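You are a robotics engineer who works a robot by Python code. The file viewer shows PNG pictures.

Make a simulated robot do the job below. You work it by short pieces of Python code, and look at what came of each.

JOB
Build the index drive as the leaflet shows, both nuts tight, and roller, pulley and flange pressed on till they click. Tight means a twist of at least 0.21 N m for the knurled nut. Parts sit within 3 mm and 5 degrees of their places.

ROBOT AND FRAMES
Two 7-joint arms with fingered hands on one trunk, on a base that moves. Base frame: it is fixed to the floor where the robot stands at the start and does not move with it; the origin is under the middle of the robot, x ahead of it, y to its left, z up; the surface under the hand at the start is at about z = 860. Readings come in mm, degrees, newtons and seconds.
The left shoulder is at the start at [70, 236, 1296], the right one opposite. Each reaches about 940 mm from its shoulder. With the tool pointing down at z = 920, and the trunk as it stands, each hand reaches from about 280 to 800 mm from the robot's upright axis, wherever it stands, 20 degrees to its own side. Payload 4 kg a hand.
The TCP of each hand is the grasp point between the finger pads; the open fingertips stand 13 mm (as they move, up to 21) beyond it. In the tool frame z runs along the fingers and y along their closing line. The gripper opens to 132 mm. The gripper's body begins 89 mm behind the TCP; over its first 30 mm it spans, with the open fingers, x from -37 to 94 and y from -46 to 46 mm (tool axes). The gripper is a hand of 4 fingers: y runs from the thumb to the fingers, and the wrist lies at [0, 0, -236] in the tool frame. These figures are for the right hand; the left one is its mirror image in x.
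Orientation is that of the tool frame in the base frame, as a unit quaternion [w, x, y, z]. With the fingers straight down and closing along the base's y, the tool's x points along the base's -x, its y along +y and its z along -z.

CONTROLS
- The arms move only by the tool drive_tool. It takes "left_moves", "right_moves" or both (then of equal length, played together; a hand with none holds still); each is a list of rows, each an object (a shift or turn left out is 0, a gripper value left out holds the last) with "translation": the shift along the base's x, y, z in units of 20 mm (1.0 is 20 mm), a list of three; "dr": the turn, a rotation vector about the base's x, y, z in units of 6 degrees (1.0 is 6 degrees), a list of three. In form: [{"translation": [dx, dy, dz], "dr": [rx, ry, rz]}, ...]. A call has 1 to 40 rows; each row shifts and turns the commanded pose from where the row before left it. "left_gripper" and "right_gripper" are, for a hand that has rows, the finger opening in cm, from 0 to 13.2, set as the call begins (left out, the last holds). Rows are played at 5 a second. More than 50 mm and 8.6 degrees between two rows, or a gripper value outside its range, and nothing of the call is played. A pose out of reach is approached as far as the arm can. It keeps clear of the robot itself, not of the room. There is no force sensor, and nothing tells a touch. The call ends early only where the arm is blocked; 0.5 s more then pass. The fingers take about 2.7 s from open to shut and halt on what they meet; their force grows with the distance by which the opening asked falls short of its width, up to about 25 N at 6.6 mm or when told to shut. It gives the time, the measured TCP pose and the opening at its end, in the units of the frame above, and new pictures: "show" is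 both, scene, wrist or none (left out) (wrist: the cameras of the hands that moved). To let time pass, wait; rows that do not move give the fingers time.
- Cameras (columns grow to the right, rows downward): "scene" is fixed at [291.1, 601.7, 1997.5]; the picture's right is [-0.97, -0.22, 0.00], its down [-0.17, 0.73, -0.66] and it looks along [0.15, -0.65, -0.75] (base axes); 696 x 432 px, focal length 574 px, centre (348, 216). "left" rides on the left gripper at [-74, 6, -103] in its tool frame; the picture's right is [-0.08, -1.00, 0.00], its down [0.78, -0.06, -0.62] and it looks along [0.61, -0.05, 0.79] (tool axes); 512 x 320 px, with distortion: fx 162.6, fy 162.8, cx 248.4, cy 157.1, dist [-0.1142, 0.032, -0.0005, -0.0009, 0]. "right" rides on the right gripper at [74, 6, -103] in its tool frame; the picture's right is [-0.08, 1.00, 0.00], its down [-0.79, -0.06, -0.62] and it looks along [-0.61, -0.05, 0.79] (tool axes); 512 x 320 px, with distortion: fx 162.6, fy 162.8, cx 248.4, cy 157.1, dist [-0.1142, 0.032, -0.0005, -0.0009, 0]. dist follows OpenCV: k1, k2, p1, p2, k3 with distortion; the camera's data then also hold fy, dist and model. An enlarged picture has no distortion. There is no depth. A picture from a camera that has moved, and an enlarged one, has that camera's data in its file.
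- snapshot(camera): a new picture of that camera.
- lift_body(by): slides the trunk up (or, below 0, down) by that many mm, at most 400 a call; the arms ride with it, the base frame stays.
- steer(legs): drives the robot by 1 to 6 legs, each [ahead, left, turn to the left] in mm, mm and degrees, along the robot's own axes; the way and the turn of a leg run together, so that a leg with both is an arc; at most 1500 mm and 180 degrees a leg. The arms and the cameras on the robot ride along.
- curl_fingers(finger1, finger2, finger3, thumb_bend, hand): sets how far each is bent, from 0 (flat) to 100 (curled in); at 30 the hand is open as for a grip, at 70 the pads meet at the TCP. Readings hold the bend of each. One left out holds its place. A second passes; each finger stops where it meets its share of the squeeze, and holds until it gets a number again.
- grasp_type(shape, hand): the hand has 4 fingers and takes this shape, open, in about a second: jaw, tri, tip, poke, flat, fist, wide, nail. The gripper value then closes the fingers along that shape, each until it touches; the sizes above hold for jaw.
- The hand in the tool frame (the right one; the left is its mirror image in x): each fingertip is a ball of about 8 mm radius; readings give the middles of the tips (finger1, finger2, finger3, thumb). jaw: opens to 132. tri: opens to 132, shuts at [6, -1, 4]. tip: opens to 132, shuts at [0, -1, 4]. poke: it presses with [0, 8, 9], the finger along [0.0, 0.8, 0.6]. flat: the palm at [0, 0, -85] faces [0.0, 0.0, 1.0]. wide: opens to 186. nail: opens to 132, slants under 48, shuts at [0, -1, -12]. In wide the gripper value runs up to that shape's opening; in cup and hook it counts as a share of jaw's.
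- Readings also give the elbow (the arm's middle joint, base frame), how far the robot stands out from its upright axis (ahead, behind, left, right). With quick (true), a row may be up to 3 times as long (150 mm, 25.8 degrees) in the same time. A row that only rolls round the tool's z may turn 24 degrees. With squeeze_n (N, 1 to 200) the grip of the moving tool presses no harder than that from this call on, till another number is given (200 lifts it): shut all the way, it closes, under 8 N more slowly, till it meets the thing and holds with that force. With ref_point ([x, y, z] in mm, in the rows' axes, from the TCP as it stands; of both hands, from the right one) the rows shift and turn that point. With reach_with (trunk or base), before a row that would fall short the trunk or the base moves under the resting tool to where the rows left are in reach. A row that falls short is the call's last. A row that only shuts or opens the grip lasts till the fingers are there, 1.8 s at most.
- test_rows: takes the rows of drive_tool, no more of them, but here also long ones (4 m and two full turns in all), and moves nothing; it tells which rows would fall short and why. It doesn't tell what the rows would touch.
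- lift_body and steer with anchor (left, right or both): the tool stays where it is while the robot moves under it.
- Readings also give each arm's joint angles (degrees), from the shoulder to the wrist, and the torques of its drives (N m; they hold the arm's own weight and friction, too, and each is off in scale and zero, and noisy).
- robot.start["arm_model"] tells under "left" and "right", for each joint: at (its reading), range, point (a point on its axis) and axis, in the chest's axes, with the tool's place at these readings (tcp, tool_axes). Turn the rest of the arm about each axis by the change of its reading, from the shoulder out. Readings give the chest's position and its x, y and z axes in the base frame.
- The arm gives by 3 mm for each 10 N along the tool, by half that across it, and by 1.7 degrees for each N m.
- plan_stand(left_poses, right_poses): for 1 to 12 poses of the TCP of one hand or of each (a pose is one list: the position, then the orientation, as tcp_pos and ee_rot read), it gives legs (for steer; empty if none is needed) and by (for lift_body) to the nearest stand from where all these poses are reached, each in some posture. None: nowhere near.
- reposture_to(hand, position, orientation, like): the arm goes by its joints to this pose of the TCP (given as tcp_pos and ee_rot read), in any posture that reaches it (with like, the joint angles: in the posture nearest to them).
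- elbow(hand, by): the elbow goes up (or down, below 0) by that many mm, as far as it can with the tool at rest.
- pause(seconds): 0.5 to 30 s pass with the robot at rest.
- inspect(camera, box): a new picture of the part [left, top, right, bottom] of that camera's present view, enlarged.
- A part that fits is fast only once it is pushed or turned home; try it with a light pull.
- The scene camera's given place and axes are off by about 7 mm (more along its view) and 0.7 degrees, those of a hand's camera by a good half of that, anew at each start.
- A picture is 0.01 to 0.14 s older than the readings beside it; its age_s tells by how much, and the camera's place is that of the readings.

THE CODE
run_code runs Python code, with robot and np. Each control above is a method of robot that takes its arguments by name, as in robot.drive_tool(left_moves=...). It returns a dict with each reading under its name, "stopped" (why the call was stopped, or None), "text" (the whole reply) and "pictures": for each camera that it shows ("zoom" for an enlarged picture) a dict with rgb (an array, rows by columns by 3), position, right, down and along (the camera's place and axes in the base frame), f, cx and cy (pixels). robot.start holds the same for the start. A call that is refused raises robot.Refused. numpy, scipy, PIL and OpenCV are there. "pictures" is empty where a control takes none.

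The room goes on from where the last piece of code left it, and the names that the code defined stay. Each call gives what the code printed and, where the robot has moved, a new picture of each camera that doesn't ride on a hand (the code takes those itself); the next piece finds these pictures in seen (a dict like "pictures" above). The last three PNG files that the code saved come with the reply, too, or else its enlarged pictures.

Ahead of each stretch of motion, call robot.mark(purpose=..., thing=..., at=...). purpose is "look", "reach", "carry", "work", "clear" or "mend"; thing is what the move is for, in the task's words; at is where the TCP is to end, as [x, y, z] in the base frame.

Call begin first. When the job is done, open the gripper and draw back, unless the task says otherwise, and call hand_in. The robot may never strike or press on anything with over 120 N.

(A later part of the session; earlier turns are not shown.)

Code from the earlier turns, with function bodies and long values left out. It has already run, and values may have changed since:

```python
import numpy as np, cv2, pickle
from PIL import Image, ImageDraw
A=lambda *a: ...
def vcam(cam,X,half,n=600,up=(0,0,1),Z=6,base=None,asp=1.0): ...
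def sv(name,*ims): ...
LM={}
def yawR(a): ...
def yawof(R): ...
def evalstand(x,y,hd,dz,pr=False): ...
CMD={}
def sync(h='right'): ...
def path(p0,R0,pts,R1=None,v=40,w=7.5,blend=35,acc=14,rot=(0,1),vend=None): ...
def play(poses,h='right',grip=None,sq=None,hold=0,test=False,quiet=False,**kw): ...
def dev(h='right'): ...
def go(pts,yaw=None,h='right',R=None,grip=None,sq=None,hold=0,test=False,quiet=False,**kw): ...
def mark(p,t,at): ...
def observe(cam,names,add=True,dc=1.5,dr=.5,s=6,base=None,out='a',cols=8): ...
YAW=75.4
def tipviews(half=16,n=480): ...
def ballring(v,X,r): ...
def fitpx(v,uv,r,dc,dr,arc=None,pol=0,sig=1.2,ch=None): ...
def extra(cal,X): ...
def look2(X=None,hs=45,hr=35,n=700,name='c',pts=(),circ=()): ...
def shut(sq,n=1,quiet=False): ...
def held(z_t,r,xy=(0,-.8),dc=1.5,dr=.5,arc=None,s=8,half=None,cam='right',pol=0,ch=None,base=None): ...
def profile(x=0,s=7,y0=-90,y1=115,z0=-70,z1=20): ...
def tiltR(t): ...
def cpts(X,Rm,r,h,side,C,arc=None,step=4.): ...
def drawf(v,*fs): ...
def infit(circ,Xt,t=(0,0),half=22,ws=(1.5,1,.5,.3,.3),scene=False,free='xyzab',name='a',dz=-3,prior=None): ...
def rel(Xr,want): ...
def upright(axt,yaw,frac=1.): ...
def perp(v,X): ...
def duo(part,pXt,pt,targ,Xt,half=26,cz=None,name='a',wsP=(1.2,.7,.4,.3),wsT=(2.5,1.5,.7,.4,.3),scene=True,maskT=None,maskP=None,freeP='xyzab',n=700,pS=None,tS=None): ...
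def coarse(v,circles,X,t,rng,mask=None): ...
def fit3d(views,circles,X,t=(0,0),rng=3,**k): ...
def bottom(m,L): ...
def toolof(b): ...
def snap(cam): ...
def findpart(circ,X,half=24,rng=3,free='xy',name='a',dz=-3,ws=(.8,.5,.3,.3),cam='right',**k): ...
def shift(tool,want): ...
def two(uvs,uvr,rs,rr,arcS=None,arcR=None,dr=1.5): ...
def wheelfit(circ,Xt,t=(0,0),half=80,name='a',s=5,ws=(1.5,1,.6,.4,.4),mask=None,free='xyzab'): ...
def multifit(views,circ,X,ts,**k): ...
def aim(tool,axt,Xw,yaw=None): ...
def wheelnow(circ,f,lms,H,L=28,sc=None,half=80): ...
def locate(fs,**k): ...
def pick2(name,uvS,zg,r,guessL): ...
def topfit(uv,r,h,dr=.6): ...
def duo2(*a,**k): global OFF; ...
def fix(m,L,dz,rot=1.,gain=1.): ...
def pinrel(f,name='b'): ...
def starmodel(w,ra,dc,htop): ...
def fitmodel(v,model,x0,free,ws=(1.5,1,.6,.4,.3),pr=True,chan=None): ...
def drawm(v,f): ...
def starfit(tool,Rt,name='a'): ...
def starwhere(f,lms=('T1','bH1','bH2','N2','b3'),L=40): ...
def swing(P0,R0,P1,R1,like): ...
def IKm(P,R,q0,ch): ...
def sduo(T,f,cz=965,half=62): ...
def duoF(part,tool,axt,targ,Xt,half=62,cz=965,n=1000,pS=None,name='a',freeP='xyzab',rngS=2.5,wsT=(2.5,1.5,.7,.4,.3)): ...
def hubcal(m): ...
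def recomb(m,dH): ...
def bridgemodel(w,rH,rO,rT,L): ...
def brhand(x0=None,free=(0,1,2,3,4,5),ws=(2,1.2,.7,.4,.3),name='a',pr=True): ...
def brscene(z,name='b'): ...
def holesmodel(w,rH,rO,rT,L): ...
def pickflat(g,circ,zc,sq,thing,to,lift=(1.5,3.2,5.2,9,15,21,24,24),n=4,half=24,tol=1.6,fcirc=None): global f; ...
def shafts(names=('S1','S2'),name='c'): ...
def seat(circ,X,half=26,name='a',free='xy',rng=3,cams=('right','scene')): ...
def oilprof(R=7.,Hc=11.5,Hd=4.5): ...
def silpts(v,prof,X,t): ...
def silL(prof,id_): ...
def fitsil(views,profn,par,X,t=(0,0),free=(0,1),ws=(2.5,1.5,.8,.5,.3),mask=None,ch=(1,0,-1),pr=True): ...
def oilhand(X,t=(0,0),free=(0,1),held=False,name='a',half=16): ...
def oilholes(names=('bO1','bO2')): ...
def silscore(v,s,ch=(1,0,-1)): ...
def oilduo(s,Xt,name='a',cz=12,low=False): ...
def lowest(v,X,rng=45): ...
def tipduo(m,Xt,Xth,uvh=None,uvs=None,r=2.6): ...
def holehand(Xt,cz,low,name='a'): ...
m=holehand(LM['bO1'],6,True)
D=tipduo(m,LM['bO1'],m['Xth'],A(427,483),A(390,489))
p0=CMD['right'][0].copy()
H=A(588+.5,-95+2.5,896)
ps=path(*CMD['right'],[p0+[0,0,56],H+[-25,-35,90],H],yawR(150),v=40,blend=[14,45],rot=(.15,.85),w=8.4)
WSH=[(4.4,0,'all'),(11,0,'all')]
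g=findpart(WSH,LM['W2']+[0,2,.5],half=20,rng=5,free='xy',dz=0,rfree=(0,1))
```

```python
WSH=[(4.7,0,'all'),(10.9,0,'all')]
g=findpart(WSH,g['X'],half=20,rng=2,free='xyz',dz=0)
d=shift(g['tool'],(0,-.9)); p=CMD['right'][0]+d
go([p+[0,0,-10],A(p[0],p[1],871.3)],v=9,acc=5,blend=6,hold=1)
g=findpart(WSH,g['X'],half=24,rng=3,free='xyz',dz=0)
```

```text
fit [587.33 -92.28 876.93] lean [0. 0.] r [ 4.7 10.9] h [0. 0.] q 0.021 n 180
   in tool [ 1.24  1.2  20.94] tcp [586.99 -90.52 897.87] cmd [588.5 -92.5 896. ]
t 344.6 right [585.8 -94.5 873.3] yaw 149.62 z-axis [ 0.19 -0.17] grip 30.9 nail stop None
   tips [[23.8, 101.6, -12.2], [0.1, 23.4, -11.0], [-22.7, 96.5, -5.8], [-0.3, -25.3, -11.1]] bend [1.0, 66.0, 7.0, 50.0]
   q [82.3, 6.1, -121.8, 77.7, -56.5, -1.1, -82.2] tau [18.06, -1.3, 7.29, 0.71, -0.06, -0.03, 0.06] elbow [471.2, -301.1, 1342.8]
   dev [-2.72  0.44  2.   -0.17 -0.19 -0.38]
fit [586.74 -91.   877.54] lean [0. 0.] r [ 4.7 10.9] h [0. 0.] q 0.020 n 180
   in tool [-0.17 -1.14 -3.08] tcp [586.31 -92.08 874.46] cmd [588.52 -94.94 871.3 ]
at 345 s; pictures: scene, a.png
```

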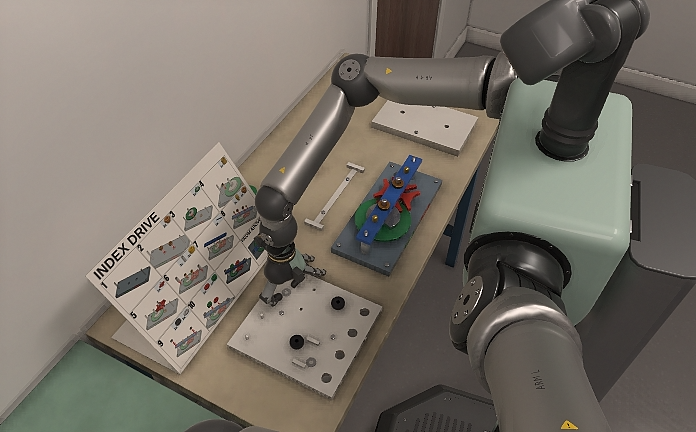

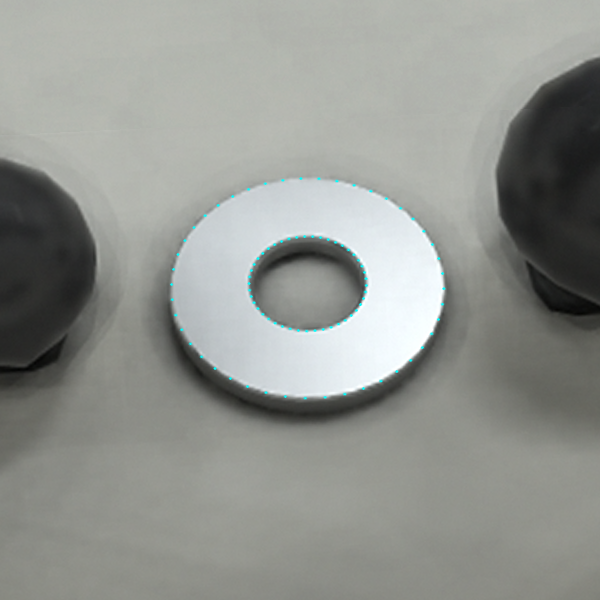

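```python
shut(5,1)
p=CMD['right'][0].copy(); R=CMD['right'][1]
mark('carry','washer',LM['T2'])
play([(p+[0,0,z],R) for z in (4,10,18,24,24)])
f=infit(WSH,g['tool'],(0,0),half=22,scene=True,dz=0,ws=(2,1.2,.7,.4,.3))
```

```text
t 346.1 right [585.7 -94.8 872.9] yaw 149.62 z-axis [ 0.05 -0.25] grip 15.3 nail stop None
   tips [[23.0, 96.3, -6.2], [0.3, 13.8, -11.3], [-23.3, 93.1, -3.9], [0.3, -18.8, -13.8]] bend [7.0, 72.0, 10.0, 53.0]
   q [82.3, 6.1, -121.9, 77.7, -56.6, -1.1, -82.2] tau [19.37, -2.11, 6.96, 0.3, 0.0, -0.22, -0.03] elbow [469.9, -299.6, 1342.9]
   dev [-2.82  0.14  1.6  -0.25 -0.05 -0.38]
t 347.6 right [588.7 -94.3 896.9] yaw 149.62 z-axis [ 0.05 -0.25] grip 15.3 nail stop None
   tips [[22.9, 83.4, 1.6], [0.3, 13.8, -11.3], [-23.3, 87.0, 0.2], [0.3, -18.8, -13.8]] bend [21.0, 72.0, 15.0, 53.0]
   q [84.7, 7.2, -120.5, 80.8, -58.5, -0.6, -80.9] tau [20.35, -2.16, 8.03, -0.08, -0.18, -0.02, -0.04] elbow [469.6, -307.2, 1360.8]
   dev [ 0.18  0.64  1.6  -0.25 -0.05 -0.38]
fit [588.79 -93.29 900.41] lean [-0.17  0.59] r [ 4.7 10.9] h [0. 0.] q 0.021 n 170
   in tool [ 0.61 -2.35 -3.85] lean in tool [-0.37 -0.12]
at 348 s; pictures: scene, a.png
```

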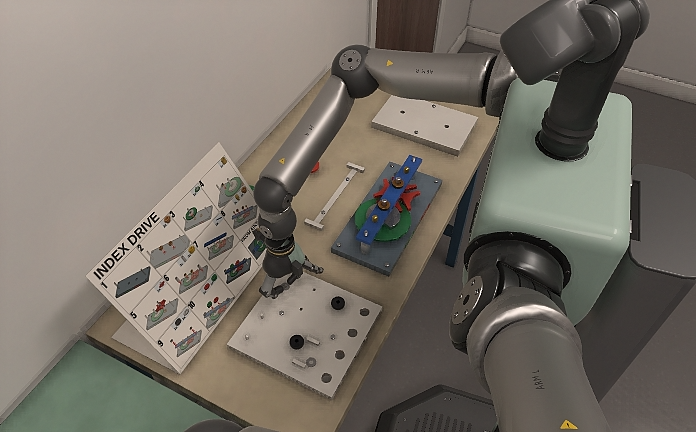

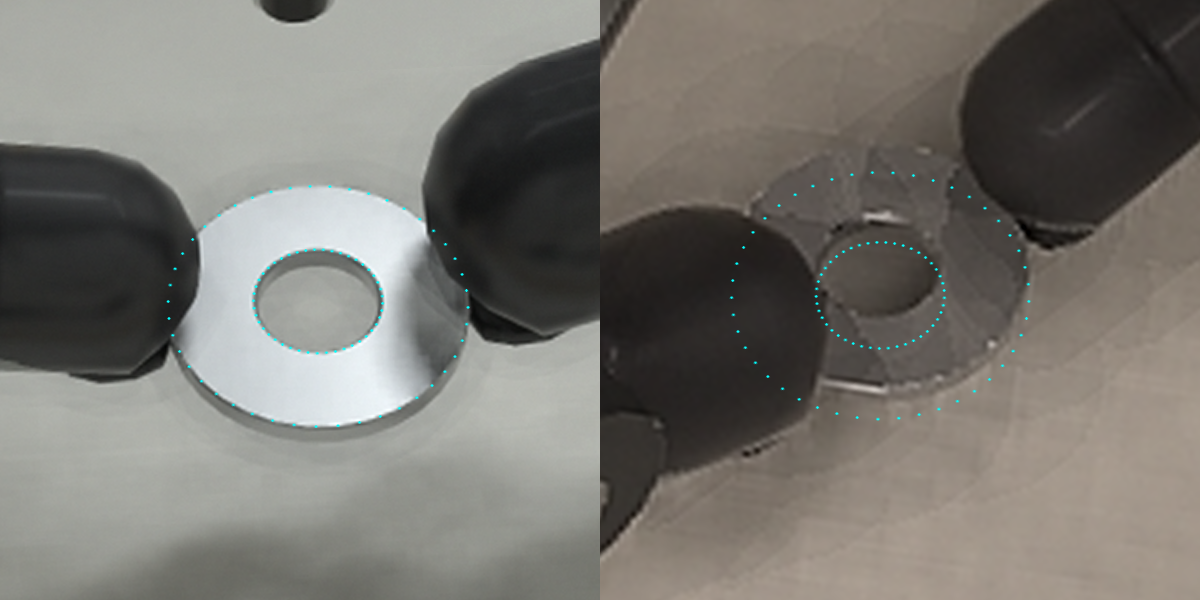

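```python
Rp=yawR(YAW)
P=LM['T1']+[0,0,2+24]-Rp@f['tool']+[1.2,1.2,-1]
p0=CMD['right'][0]
ps=path(*CMD['right'],[p0+[-25,-20,95],P+[30,30,14],P],Rp,v=36,acc=8,blend=[60,25],rot=(.1,.9),w=8.4)
print(np.round([np.r_[p,yawof(R)] for p,R in ps]))
r=play(ps,test=True)
STT=[(3,0,'all'),(4,-1.6,'near')]
if 'every row' in r['text']:
    mark('carry','washer',P)
    play(ps,hold=1)
    m=duoF(WSH,f['tool'],f['axt'],STT[:1],LM['T1'],half=28,cz=968,n=800,rngS=4,wsT=(1.2,.7,.4,.3)); print('bottom',bottom(m,2))
```

```text
[[ 588.  -95.  898.  150.]
 [ 586.  -97.  905.  150.]
 [ 583. -100.  918.  150.]
 [ 578. -103.  935.  145.]
 [ 570. -110.  957.  137.]
 [ 558. -121.  974.  129.]
 [ 544. -136.  986.  121.]
 [ 527. -153.  990.  113.]
 [ 511. -170.  991.  105.]
 [ 494. -187.  991.   97.]
 [ 478. -204.  991.   88.]
 [ 461. -221.  989.   80.]
 [ 448. -234.  985.   75.]
 [ 439. -243.  981.   75.]
 [ 434. -248.  979.   75.]
 [ 432. -250.  978.   75.]]
16 every row is in reach
right fingertips at the last pose, as now bent (base frame): [[345.0, -250.0, 977.0], [417.0, -246.0, 990.0], [353.0, -205.0, 978.0], [449.0, -254.0, 992.0]]
t 351.1 right [ 431.  -249.3  979.3] yaw 75.30 z-axis [0. 0.] grip 15.3 nail stop None
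   tips [[22.9, 83.4, 1.6], [0.3, 13.8, -11.3], [-23.3, 87.0, 0.2], [0.3, -18.8, -13.8]] bend [21.0, 72.0, 16.0, 53.0]
   q [88.8, 45.5, -113.4, 127.7, -70.8, -15.3, -1.6] tau [13.35, -0.9, 7.06, 2.15, 0.02, -0.1, -0.04] elbow [367.4, -508.6, 1390.0]
   dev [-1.2   0.67  1.62  0.   -0.   -0.1 ]
 hand part  fit [ 431.98 -250.28  984.57] lean [-0.   -0.84] r [ 4.7 10.9] h [0. 0.] q 0.046 n 146
 hand targetfit [ 432.65 -251.95  958.7 ] lean [0. 0.] r [3.] h [0.] q 0.049 n 84
 scene part fit [ 432.3  -253.86  982.41] lean [-0.   -0.84] r [ 4.7 10.9] h [0. 0.] q 0.067 n 153
 D hand [-0.67  1.67 25.87] scene [-0.83 -1.51 25.87] both [-1.21  0.28 27.95] lean [-0.   -0.84] tool [ 1.36 -2.32 -4.72]
bottom [-1.21  0.31 25.95]
at 351 s; pictures: scene, a.png
```

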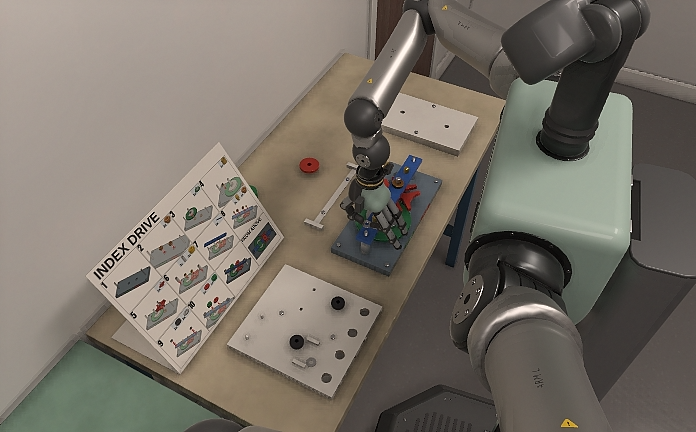

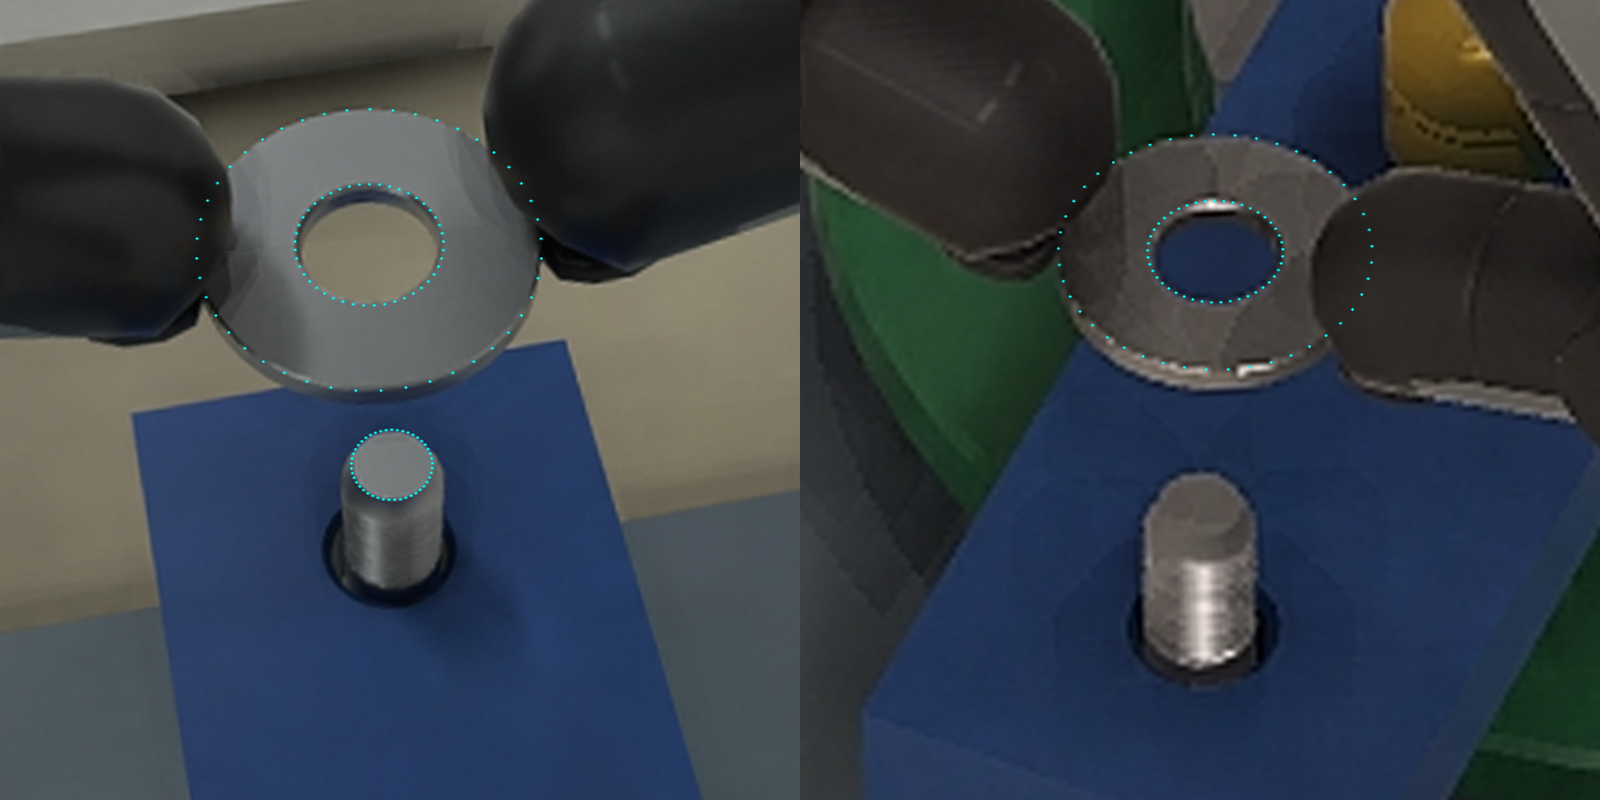

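```python
HOLT=[(5.4,-12.8,'near')]
ft=m['ft']; fh=fit3d([m['vh']],HOLT,ft['X'],free='xy',rng=1.5,ws=(.6,.4,.3)); dH=fh['X']-ft['X']; print(dH); dHT1=dH.copy()
p,R=fix(m,2,-23.3,rot=0)
mark('carry','washer',p+[0,0,-14])
go([p+[0,0,10],p],R=R,v=8,acc=4,blend=6,hold=1)
m=duoF(WSH,m['tool'],m['axt'],HOLT,LM['T1'],half=24,cz=954,n=800,rngS=4,wsT=(.8,.5,.4,.3))
recomb(m,dH); bt=bottom(m,2); print('bottom',bt)
```

```text
fit [ 432.38 -251.97  958.7 ] lean [0. 0.] r [5.4] h [-12.8] q 0.022 n 35
[-0.27 -0.02  0.  ]
t 352.7 right [ 431.4 -250.4  957.2] yaw 75.30 z-axis [-0.16  0.02] grip 15.3 nail stop None
   tips [[22.9, 83.4, 1.6], [0.3, 13.8, -11.3], [-23.3, 87.0, 0.2], [0.3, -18.8, -13.8]] bend [21.0, 72.0, 16.0, 53.0]
   q [85.8, 44.9, -114.4, 124.8, -68.6, -17.8, -4.1] tau [14.72, -1.34, 7.1, 3.05, -0.08, 0.08, 0.02] elbow [369.2, -508.1, 1377.0]
   dev [-2.02 -0.12  2.82  0.02  0.16 -0.1 ]
 hand part  fit [ 434.11 -252.18  961.76] lean [ 1.54 -1.55] r [ 4.7 10.9] h [0. 0.] q 0.066 n 142
 hand targetfit [ 432.74 -254.35  959.8 ] lean [0. 0.] r [5.4] h [-12.8] q 0.040 n 36
 scene part fit [ 433.73 -254.94  958.5 ] lean [ 1.54 -1.55] r [ 4.7 10.9] h [0. 0.] q 0.074 n 136
 D hand [1.37 2.17 1.97] scene [ 0.6  -2.59  1.97] both [0.27 0.03 5.17] lean [ 1.54 -1.55] tool [ 0.84 -2.47 -4.12]
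bottom [0.09 0.09 3.14]
at 353 s; pictures: scene, a.png
```

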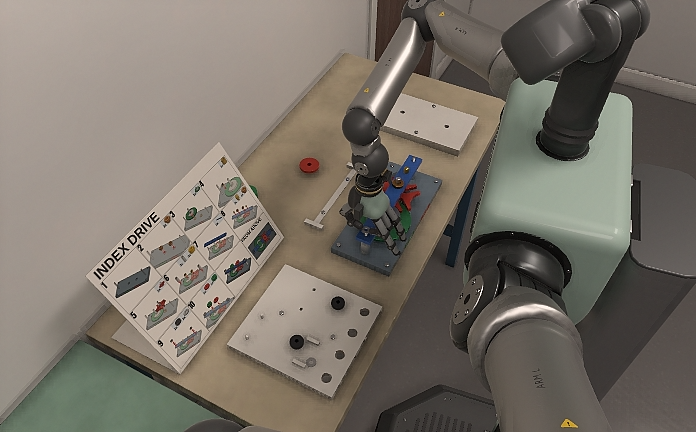

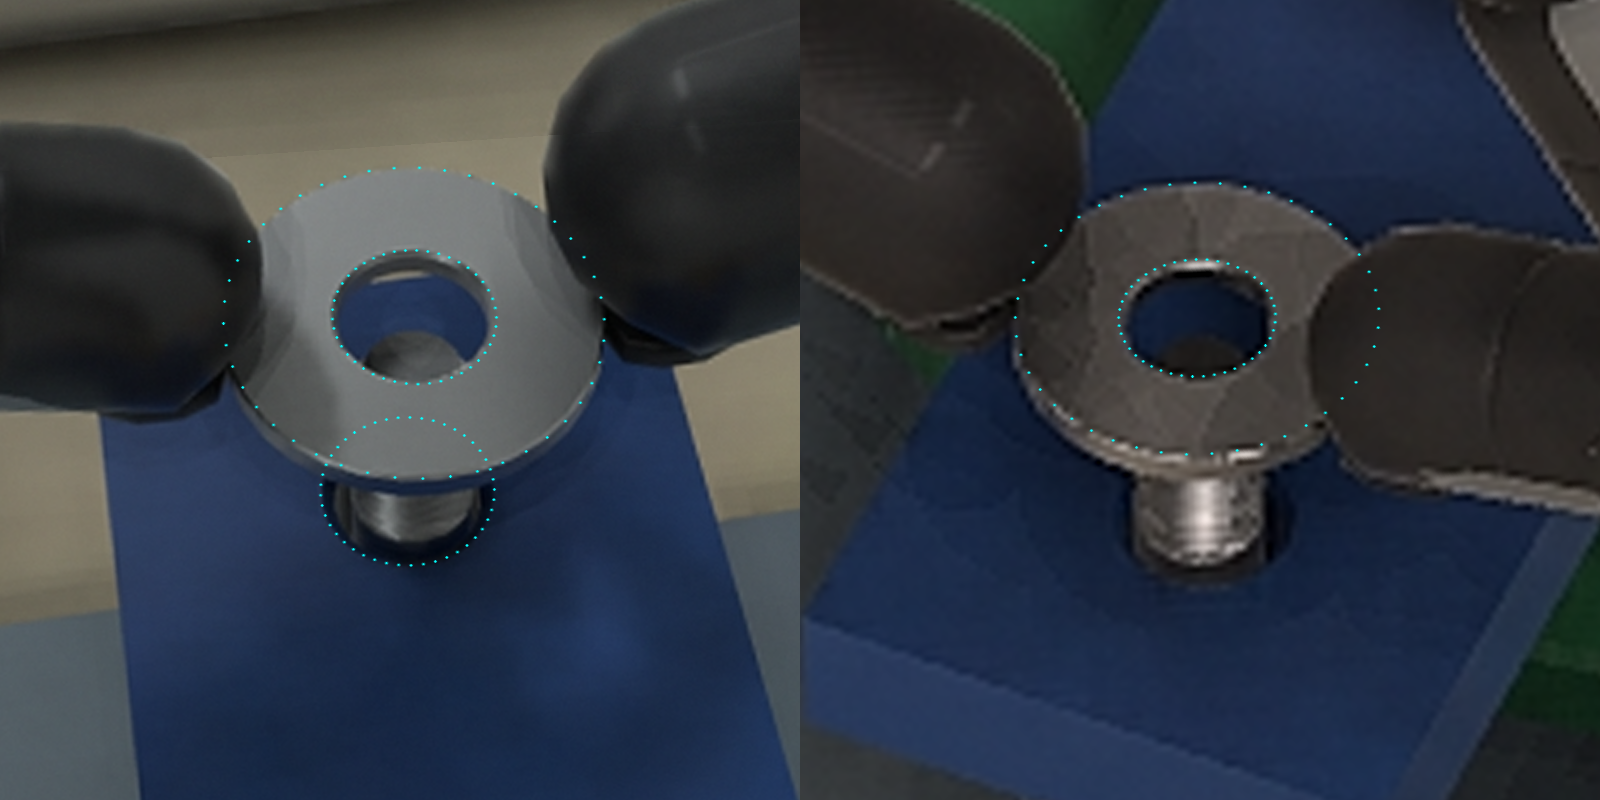

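```python
p=CMD['right'][0]-[bt[0],bt[1],0]; R=CMD['right'][1]
play([(p+[0,0,-z],R) for z in (1.2,3,5,7.5,10.5,13,14.4,14.4)])
f=infit(WSH,m['tool'],(0,0),half=22,scene=True,dz=0,ws=(2,1.2,.7,.4,.3),name='b')
if abs(f['tool'][2]-m['tool'][2])<1.5 and np.hypot(*f['t'])<8:
    mark('clear','washer',p+[0,0,30])
    play([],grip=42,hold=3)
    a,b=look2(LM['T1']+[0,0,-8],hs=24,hr=24)
```

```text
t 354.4 right [ 432.  -249.8  941.7] yaw 75.30 z-axis [-0.16  0.02] grip 15.3 nail stop None
   tips [[22.9, 83.4, 1.6], [0.3, 13.8, -11.3], [-23.3, 87.0, 0.2], [0.3, -18.8, -13.8]] bend [21.0, 72.0, 16.0, 53.0]
   q [84.0, 44.4, -114.9, 123.1, -67.2, -19.2, -5.6] tau [13.93, -0.38, 7.01, 2.92, 0.05, -0.11, -0.01] elbow [367.2, -503.1, 1366.7]
   dev [-1.32  0.57  1.72  0.02  0.16 -0.1 ]
fit [ 433.77 -252.29  946.75] lean [7.68 0.58] r [ 4.7 10.9] h [0. 0.] q 0.090 n 126
   in tool [ 1.21 -2.49 -4.53] lean in tool [-2.42 -7.24]
t 356.2 right [ 432.  -249.9  941.9] yaw 75.30 z-axis [0. 0.] grip 40.8 nail stop None
   tips [[23.4, 102.9, -12.0], [0.3, 29.0, -11.3], [-23.3, 103.3, -13.2], [0.1, -30.6, -11.9]] bend [1.0, 62.0, 1.0, 42.0]
   q [84.0, 44.4, -114.9, 123.2, -67.2, -19.2, -5.6] tau [13.66, -1.05, 6.69, 2.34, -0.07, 0.03, -0.03] elbow [367.2, -503.1, 1366.7]
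   dev [-1.32  0.47  1.92  0.   -0.   -0.1 ]
at 356 s; pictures: scene, b.png, c.png
```

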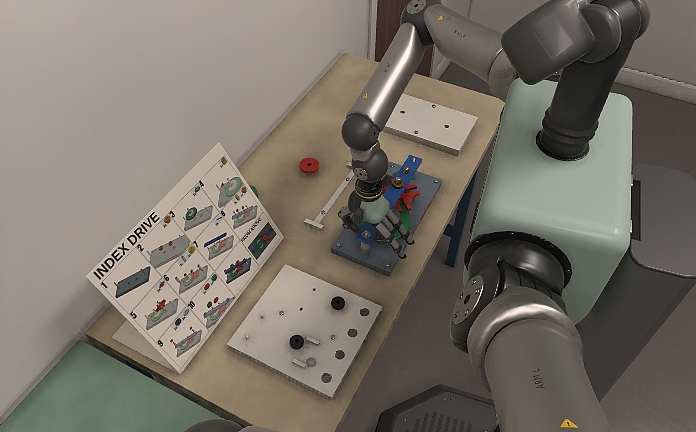

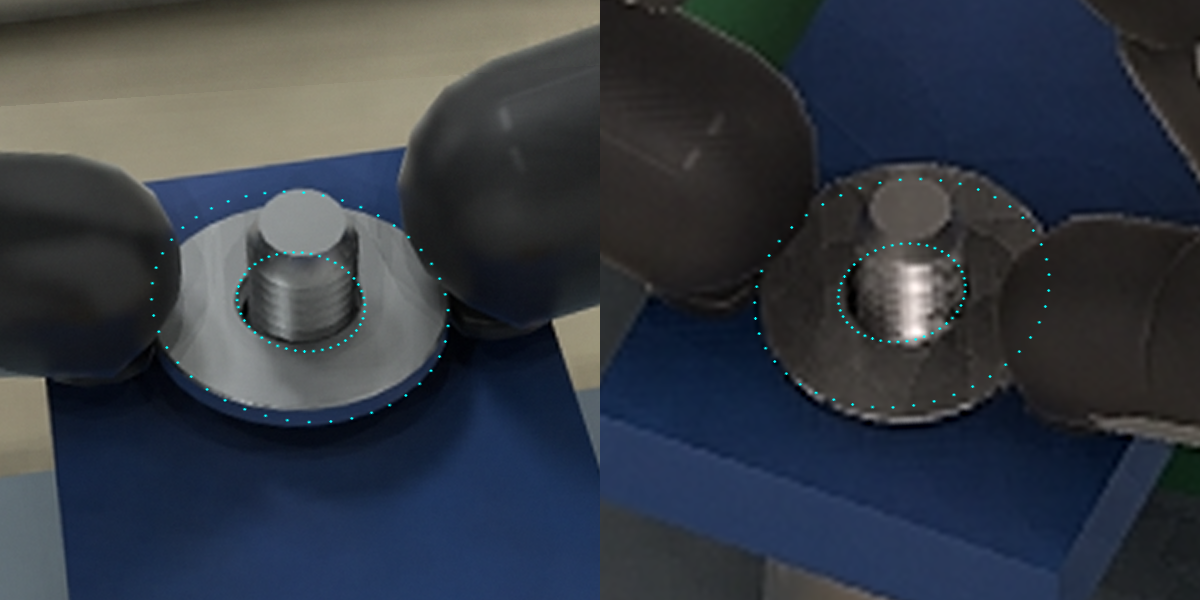

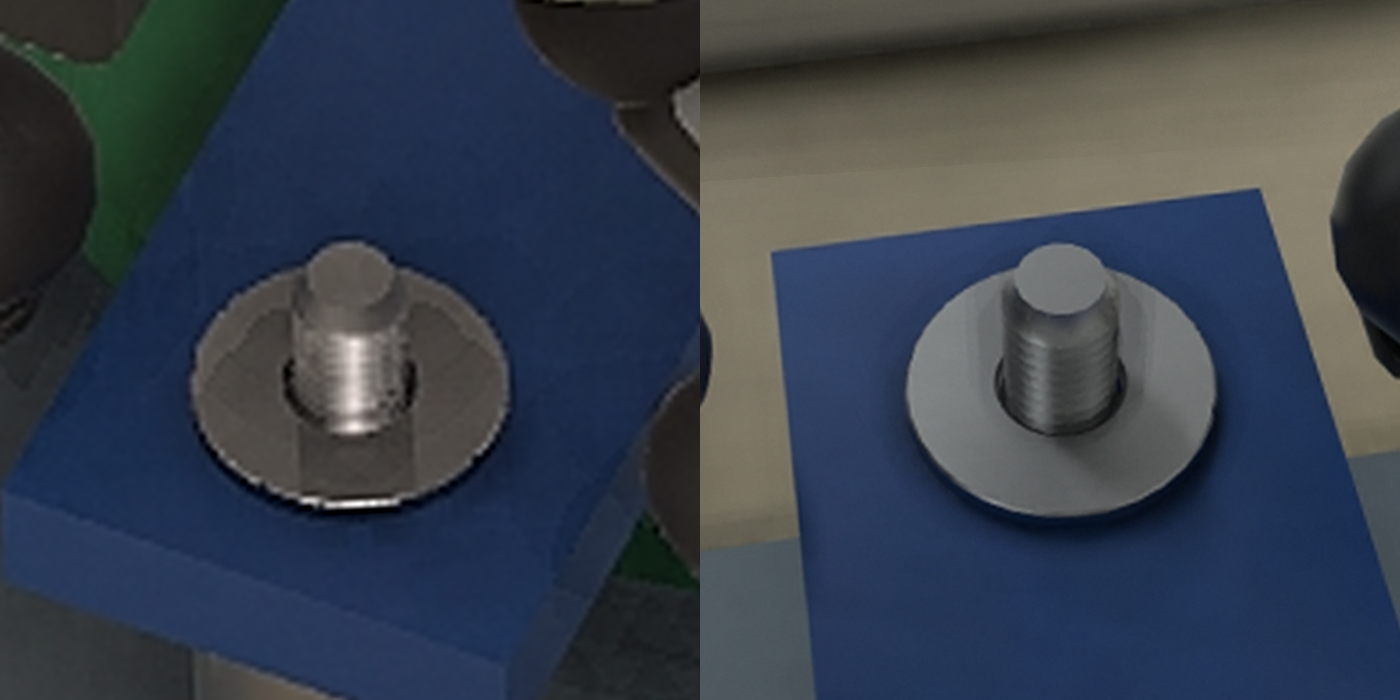

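```python
p0=CMD['right'][0].copy()
H=A(527.4+.5,28.2+2.5,910)
ps=path(*CMD['right'],[p0+[0,0,38],H+[-15,-45,55],H],yawR(YAW),v=44,blend=[10,40])
r=play(ps,test=True)
print(np.round([np.r_[p,yawof(R)] for p,R in ps]))
if 'every row' in r['text']:
    mark('reach','knurled nut',[H[0],H[1],875])
    play(ps,hold=1)
    NUT=[(4.3,0,'all'),(15.3,0,'all')]
    g=findpart(NUT,LM['N1']+[0,2,.5],half=24,rng=5,free='xy',dz=-5,rfree=(0,1))
    v=g['v']; sv('a',np.clip((drawf(v,g)/255.)**.45*255,0,255).astype(np.uint8),np.clip((v['rgb']/255.)**.45*255,0,255).astype(np.uint8))
```

```text
12 every row is in reach
right fingertips at the last pose, as now bent (base frame): [[422.0, 35.0, 923.0], [499.0, 39.0, 922.0], [433.0, 80.0, 923.0], [557.0, 24.0, 923.0]]
[[ 433. -250.  946.   75.]
 [ 433. -250.  965.   75.]
 [ 441. -229.  977.   75.]
 [ 453. -191.  975.   75.]
 [ 466. -154.  973.   75.]
 [ 479. -116.  971.   75.]
 [ 491.  -79.  969.   75.]
 [ 504.  -41.  966.   75.]
 [ 515.   -6.  951.   75.]
 [ 523.   15.  929.   75.]
 [ 527.   27.  915.   75.]
 [ 528.   31.  910.   75.]]
t 359.0 right [526.7  30.8 910.5] yaw 75.46 z-axis [-0.09 -0.07] grip 41.0 nail stop None
   tips [[23.4, 102.9, -12.0], [0.3, 29.0, -11.3], [-22.8, 103.5, -12.4], [0.1, -30.6, -11.9]] bend [1.0, 61.0, 0.0, 42.0]
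   q [80.4, -6.2, -112.9, 79.7, -66.8, -5.7, 5.3] tau [17.4, -1.98, 8.05, 1.37, -0.02, -0.12, -0.03] elbow [470.0, -223.4, 1338.5]
   dev [-1.2   0.1   0.5  -0.07  0.09  0.06]
fit [527.1   30.26 891.93] lean [0. 0.] r [ 4.28 14.84] h [0. 0.] q 0.020 n 169
   in tool [ 0.96 -0.55 19.25] tcp [526.87  31.38 911.18] cmd [527.9  30.7 910. ]
at 359 s; pictures: scene, a.png
```

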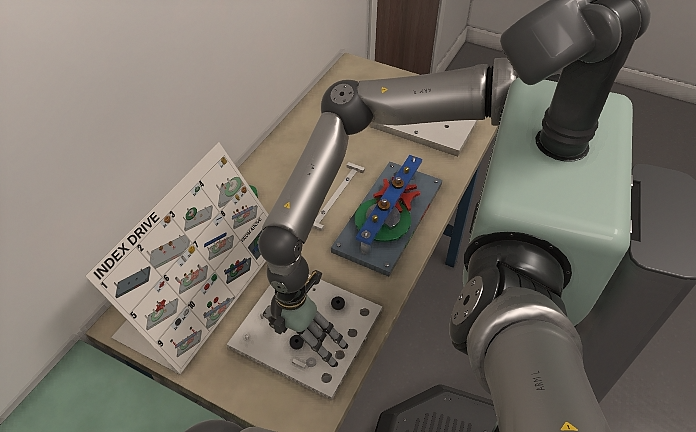

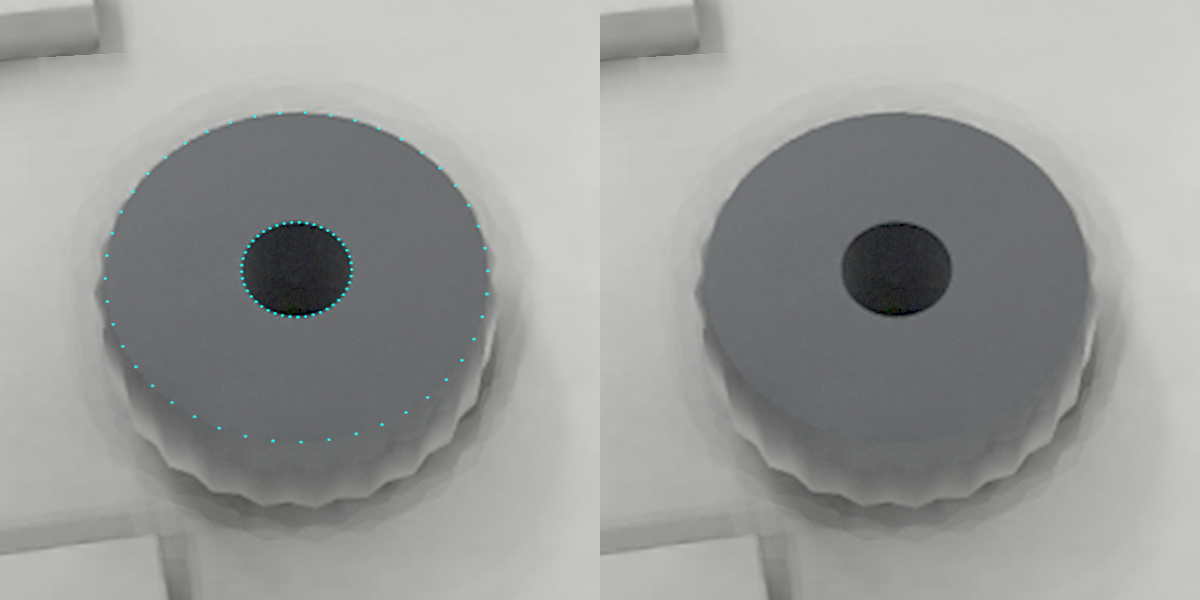

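```python
NUT=[(4.28,0,'all'),(14.84,0,'all')]
g=pickflat(g,NUT,874.5,12,'knurled nut',LM['T1'],lift=(3,8,15,22,26,26),n=2)
def bright(im,gm=.45): return np.clip((np.asarray(im)/255.)**gm*255,0,255).astype(np.uint8)
sv('a',bright(drawf(f['v'][0],f)),bright(vcam('scene',f['X']-[0,0,6],26,600)['rgb']))
```

```text
t 360.3 right [526.8  31.6 875.5] yaw 75.30 z-axis [-0.09 -0.07] grip 41.0 nail stop None
   tips [[23.4, 102.9, -12.0], [0.3, 29.0, -11.3], [-22.8, 103.5, -12.4], [0.1, -30.6, -11.9]] bend [1.0, 61.0, 0.0, 42.0]
   q [76.7, -7.5, -115.5, 74.9, -63.8, -6.8, 2.5] tau [17.56, -3.14, 7.47, 1.51, 0.03, -0.1, -0.04] elbow [466.8, -214.9, 1315.8]
   dev [-0.62  1.77  1.   -0.07  0.09 -0.1 ]
fit [526.27  29.64 891.89] lean [0. 0.] r [ 4.28 14.84] h [0. 0.] q 0.021 n 172
   in tool [  1.58  -0.83 -15.86] tcp [525.82  31.38 876.03] cmd [527.42  29.83 874.5 ]
t 362.0 right [525.7  30.  876.1] yaw 75.46 z-axis [-0.32  0.04] grip 25.4 nail stop None
   tips [[22.7, 89.9, -2.0], [-0.1, 18.9, -10.2], [-22.7, 95.2, -6.2], [0.1, -24.1, -13.0]] bend [15.0, 69.0, 8.0, 50.0]
   q [76.8, -7.4, -115.4, 75.0, -63.8, -6.5, 2.3] tau [18.24, -2.13, 7.05, -0.34, -0.1, -0.63, 0.04] elbow [460.4, -220.2, 1316.0]
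   dev [-1.72  0.17  1.6   0.04  0.32  0.06]
t 363.6 right [526.8  30.3 901.3] yaw 75.30 z-axis [-0.09 -0.07] grip 25.4 nail stop None
   tips [[22.4, 78.8, 3.7], [-0.1, 18.9, -10.2], [-22.8, 85.1, 0.6], [0.1, -24.1, -13.0]] bend [26.0, 69.0, 19.0, 50.0]
   q [79.2, -6.4, -113.3, 78.5, -66.3, -6.4, 4.5] tau [17.36, -3.14, 8.13, 1.05, -0.1, 0.03, -0.01] elbow [467.8, -223.3, 1330.3]
   dev [-0.62  0.47  0.8  -0.07  0.09 -0.1 ]
fit [526.06  29.23 918.12] lean [-1.01 -0.48] r [ 4.28 14.84] h [0. 0.] q 0.028 n 174
   in tool [  1.75  -1.41 -16.55] lean in tool [0.81 0.93]
at 364 s; pictures: scene, b.png, a.png
```

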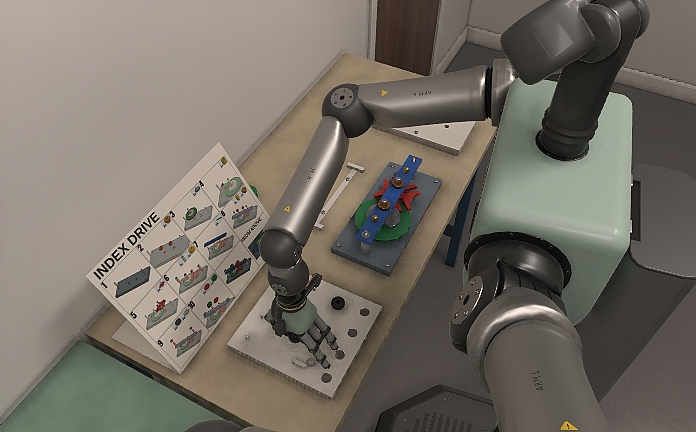

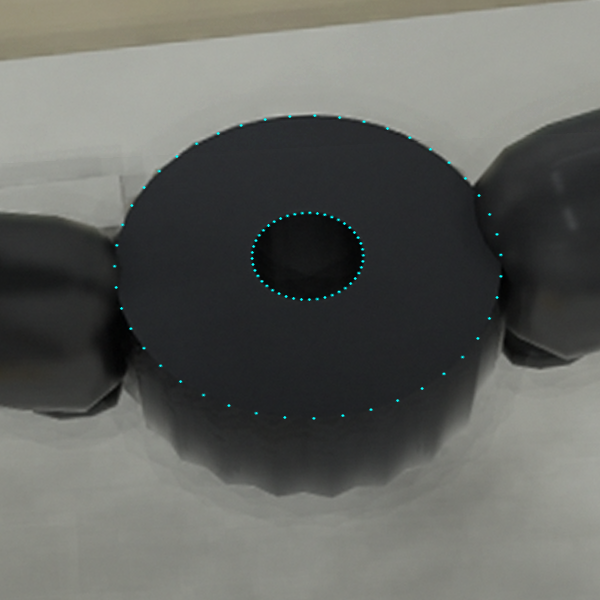

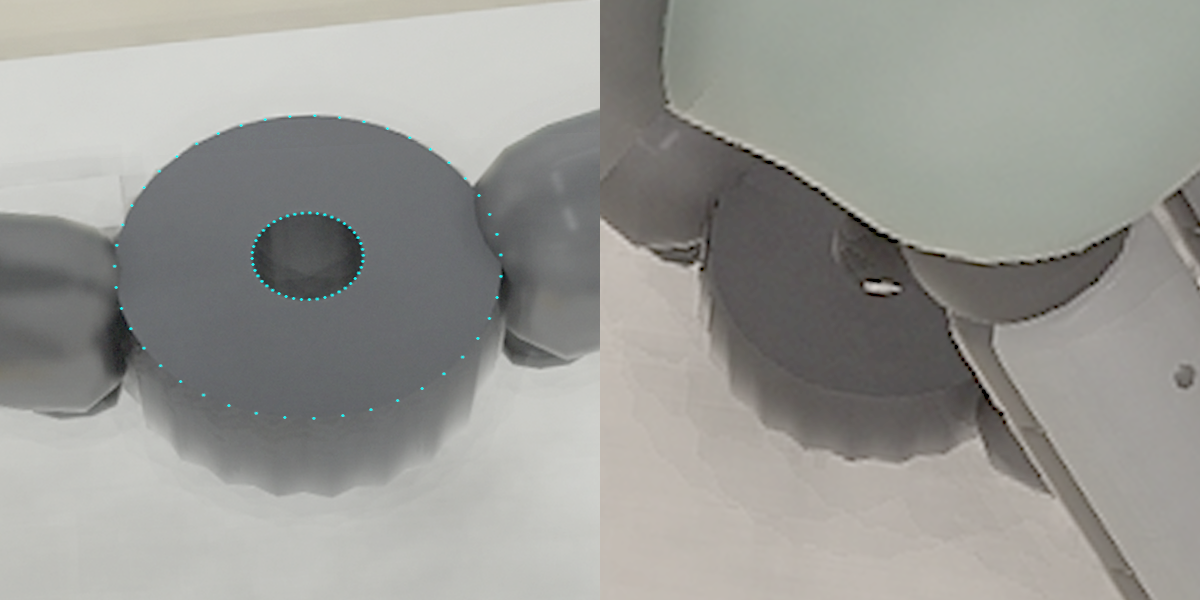

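```python
Rp=upright(f['axt'],86)
P=LM['T1']+[0,0,15.4+28]-Rp@f['tool']+[1.2,1.2,-1.5]
p0=CMD['right'][0]
ps=path(*CMD['right'],[p0+[-15,-40,88],P+[15,45,8],P],Rp,v=42,acc=11,blend=[55,25],rot=(.1,.9))
r=play(ps,test=True)
if 'every row' in r['text']:
    mark('carry','knurled nut',P)
    play(ps,hold=1)
    m=duoF(NUT,f['tool'],f['axt'],STT[:1],LM['T1'],half=38,cz=975,n=800,rngS=4,wsT=(1.2,.7,.4,.3)); print('bottom',bottom(m,15.4))
    sv('a',bright(np.array(Image.open('a.png')),.6))
```

```text
12 every row is in reach
right fingertips at the last pose, as now bent (base frame): [[352.0, -266.0, 980.0], [413.0, -247.0, 994.0], [349.0, -220.0, 983.0], [456.0, -250.0, 995.0]]
t 366.3 right [ 431.3 -250.   982.9] yaw 85.78 z-axis [-0.99 -0.61] grip 25.3 nail stop None
   tips [[22.4, 78.8, 3.7], [-0.1, 18.9, -10.2], [-22.7, 79.1, 3.0], [0.1, -24.1, -13.0]] bend [26.0, 69.0, 26.0, 50.0]
   q [95.7, 42.2, -120.7, 127.7, -66.7, -11.8, -9.9] tau [14.17, -2.45, 6.92, 2.23, -0.15, -0.08, 0.02] elbow [383.8, -495.3, 1415.2]
   dev [-1.46 -0.48  1.02  0.13  0.01 -0.21]
 hand part  fit [ 432.07 -249.82 1001.68] lean [ 0.16 -0.05] r [ 4.28 14.84] h [0. 0.] q 0.016 n 174
 hand targetfit [ 432.05 -252.32  959.69] lean [0. 0.] r [3.] h [0.] q 0.065 n 90
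 scene part fit [ 433.46 -251.59  998.52] lean [ 0.16 -0.05] r [ 4.28 14.84] h [0. 0.] q 0.052 n 168
 D hand [ 0.01  2.5  41.99] scene [ 0.33  0.76 41.99] both [ 0.01  1.7  43.04] lean [ 0.16 -0.05] tool [  1.8   -1.51 -16.64]
bottom [-0.04  1.71 27.64]
at 366 s; pictures: scene, a.png
```

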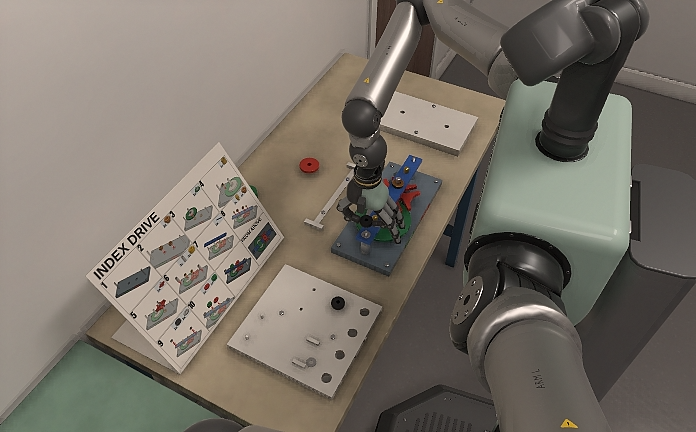

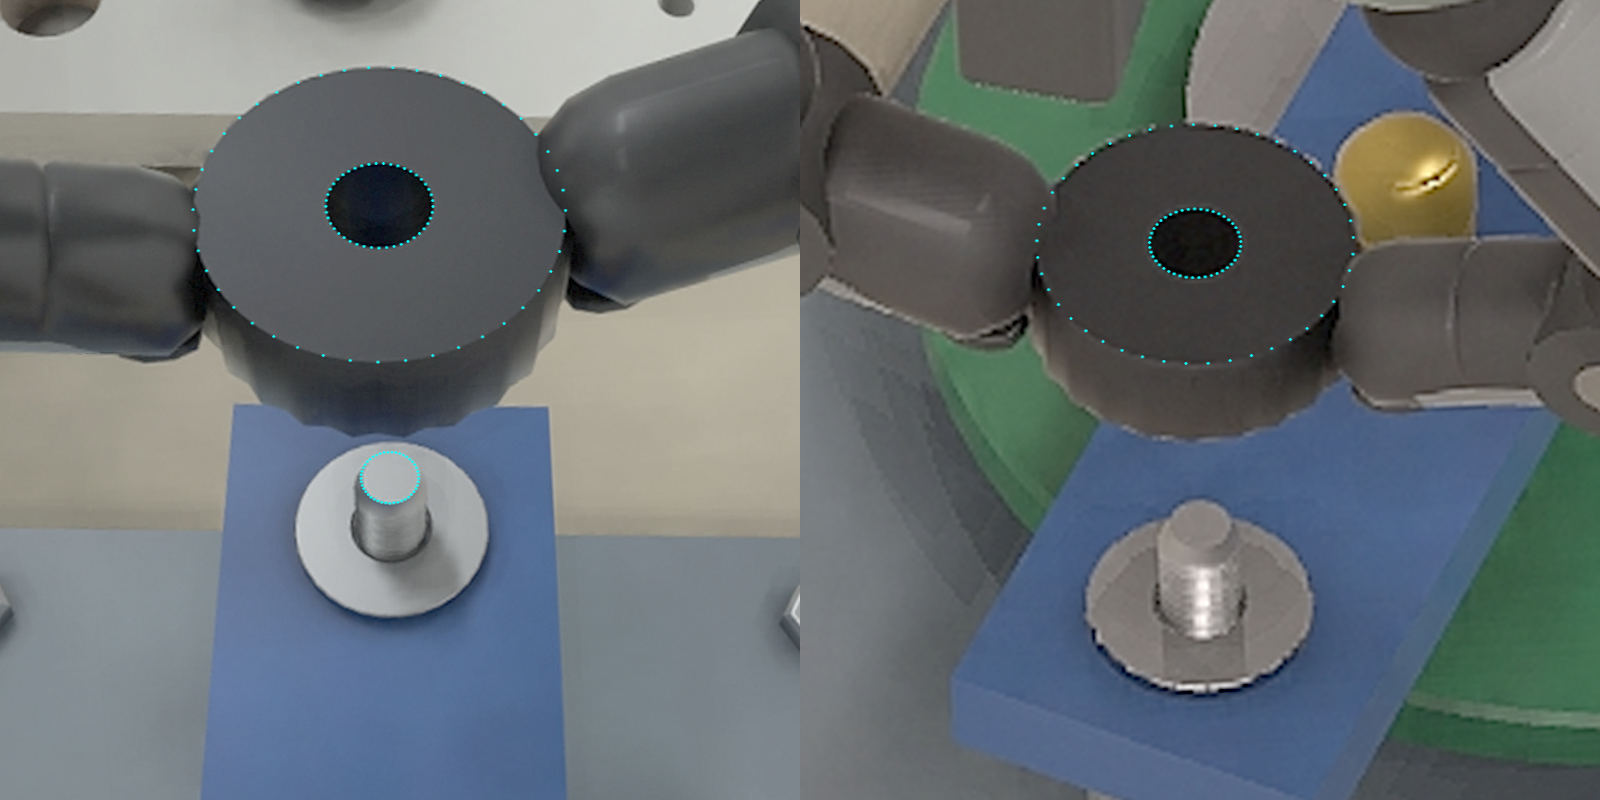

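```python
WRIM=[(10.8,-10.8,'nearn')]
ft=m['ft']; fh=fit3d([m['vh']],WRIM,ft['X'],free='xy',rng=1.5,ws=(.6,.4,.3)); dH=fh['X']-ft['X']; print(dH)
p,R=fix(m,15.4,-25.0,rot=0)
mark('carry','knurled nut',p+[0,0,-5])
go([p+[0,0,10],p],R=R,v=8,acc=4,blend=6,hold=1)
def nutduo(m,T,dH,cz=958):
    m=duoF(NUT,m['tool'],m['axt'],WRIM,T,half=28,cz=cz,n=800,rngS=4,wsT=(.8,.5,.4,.3))
    recomb(m,dH); bt=bottom(m,15.4); print('bottom',bt); sv('a',bright(np.array(Image.open('a.png')),.6)); return m
m=nutduo(m,LM['T1'],dH,962)
```

```text
fit [ 432.11 -252.67  959.69] lean [0. 0.] r [10.8] h [-10.8] q 0.021 n 27
[ 0.06 -0.34  0.  ]
t 367.8 right [ 431.9 -250.4  958.9] yaw 85.70 z-axis [-1.09 -0.85] grip 25.3 nail stop None
   tips [[22.4, 78.8, 3.7], [-0.1, 18.9, -10.2], [-22.7, 79.1, 3.0], [0.1, -24.1, -13.0]] bend [26.0, 69.0, 26.0, 50.0]
   q [92.5, 41.7, -121.8, 125.0, -64.7, -14.5, -12.2] tau [14.24, -1.34, 7.13, 2.24, -0.01, -0.09, -0.02] elbow [386.1, -495.3, 1400.1]
   dev [-0.9   0.83  2.02 -0.11  0.1  -0.3 ]
 hand part  fit [ 433.39 -252.24  976.27] lean [ 0.31 -0.01] r [ 4.28 14.84] h [0. 0.] q 0.021 n 174
 hand targetfit [ 433.2  -253.67  959.28] lean [0. 0.] r [10.8] h [-10.8] q 0.026 n 27
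 scene part fit [ 433.37 -253.77  973.52] lean [ 0.31 -0.01] r [ 4.28 14.84] h [0. 0.] q 0.052 n 168
 D hand [ 0.19  1.43 16.98] scene [ 0.25 -1.42 16.98] both [-0.06  0.07 18.74] lean [ 0.31 -0.01] tool [  1.87  -1.52 -16.63]
bottom [-0.08 -0.11  3.13]
at 368 s; pictures: scene, a.png
```

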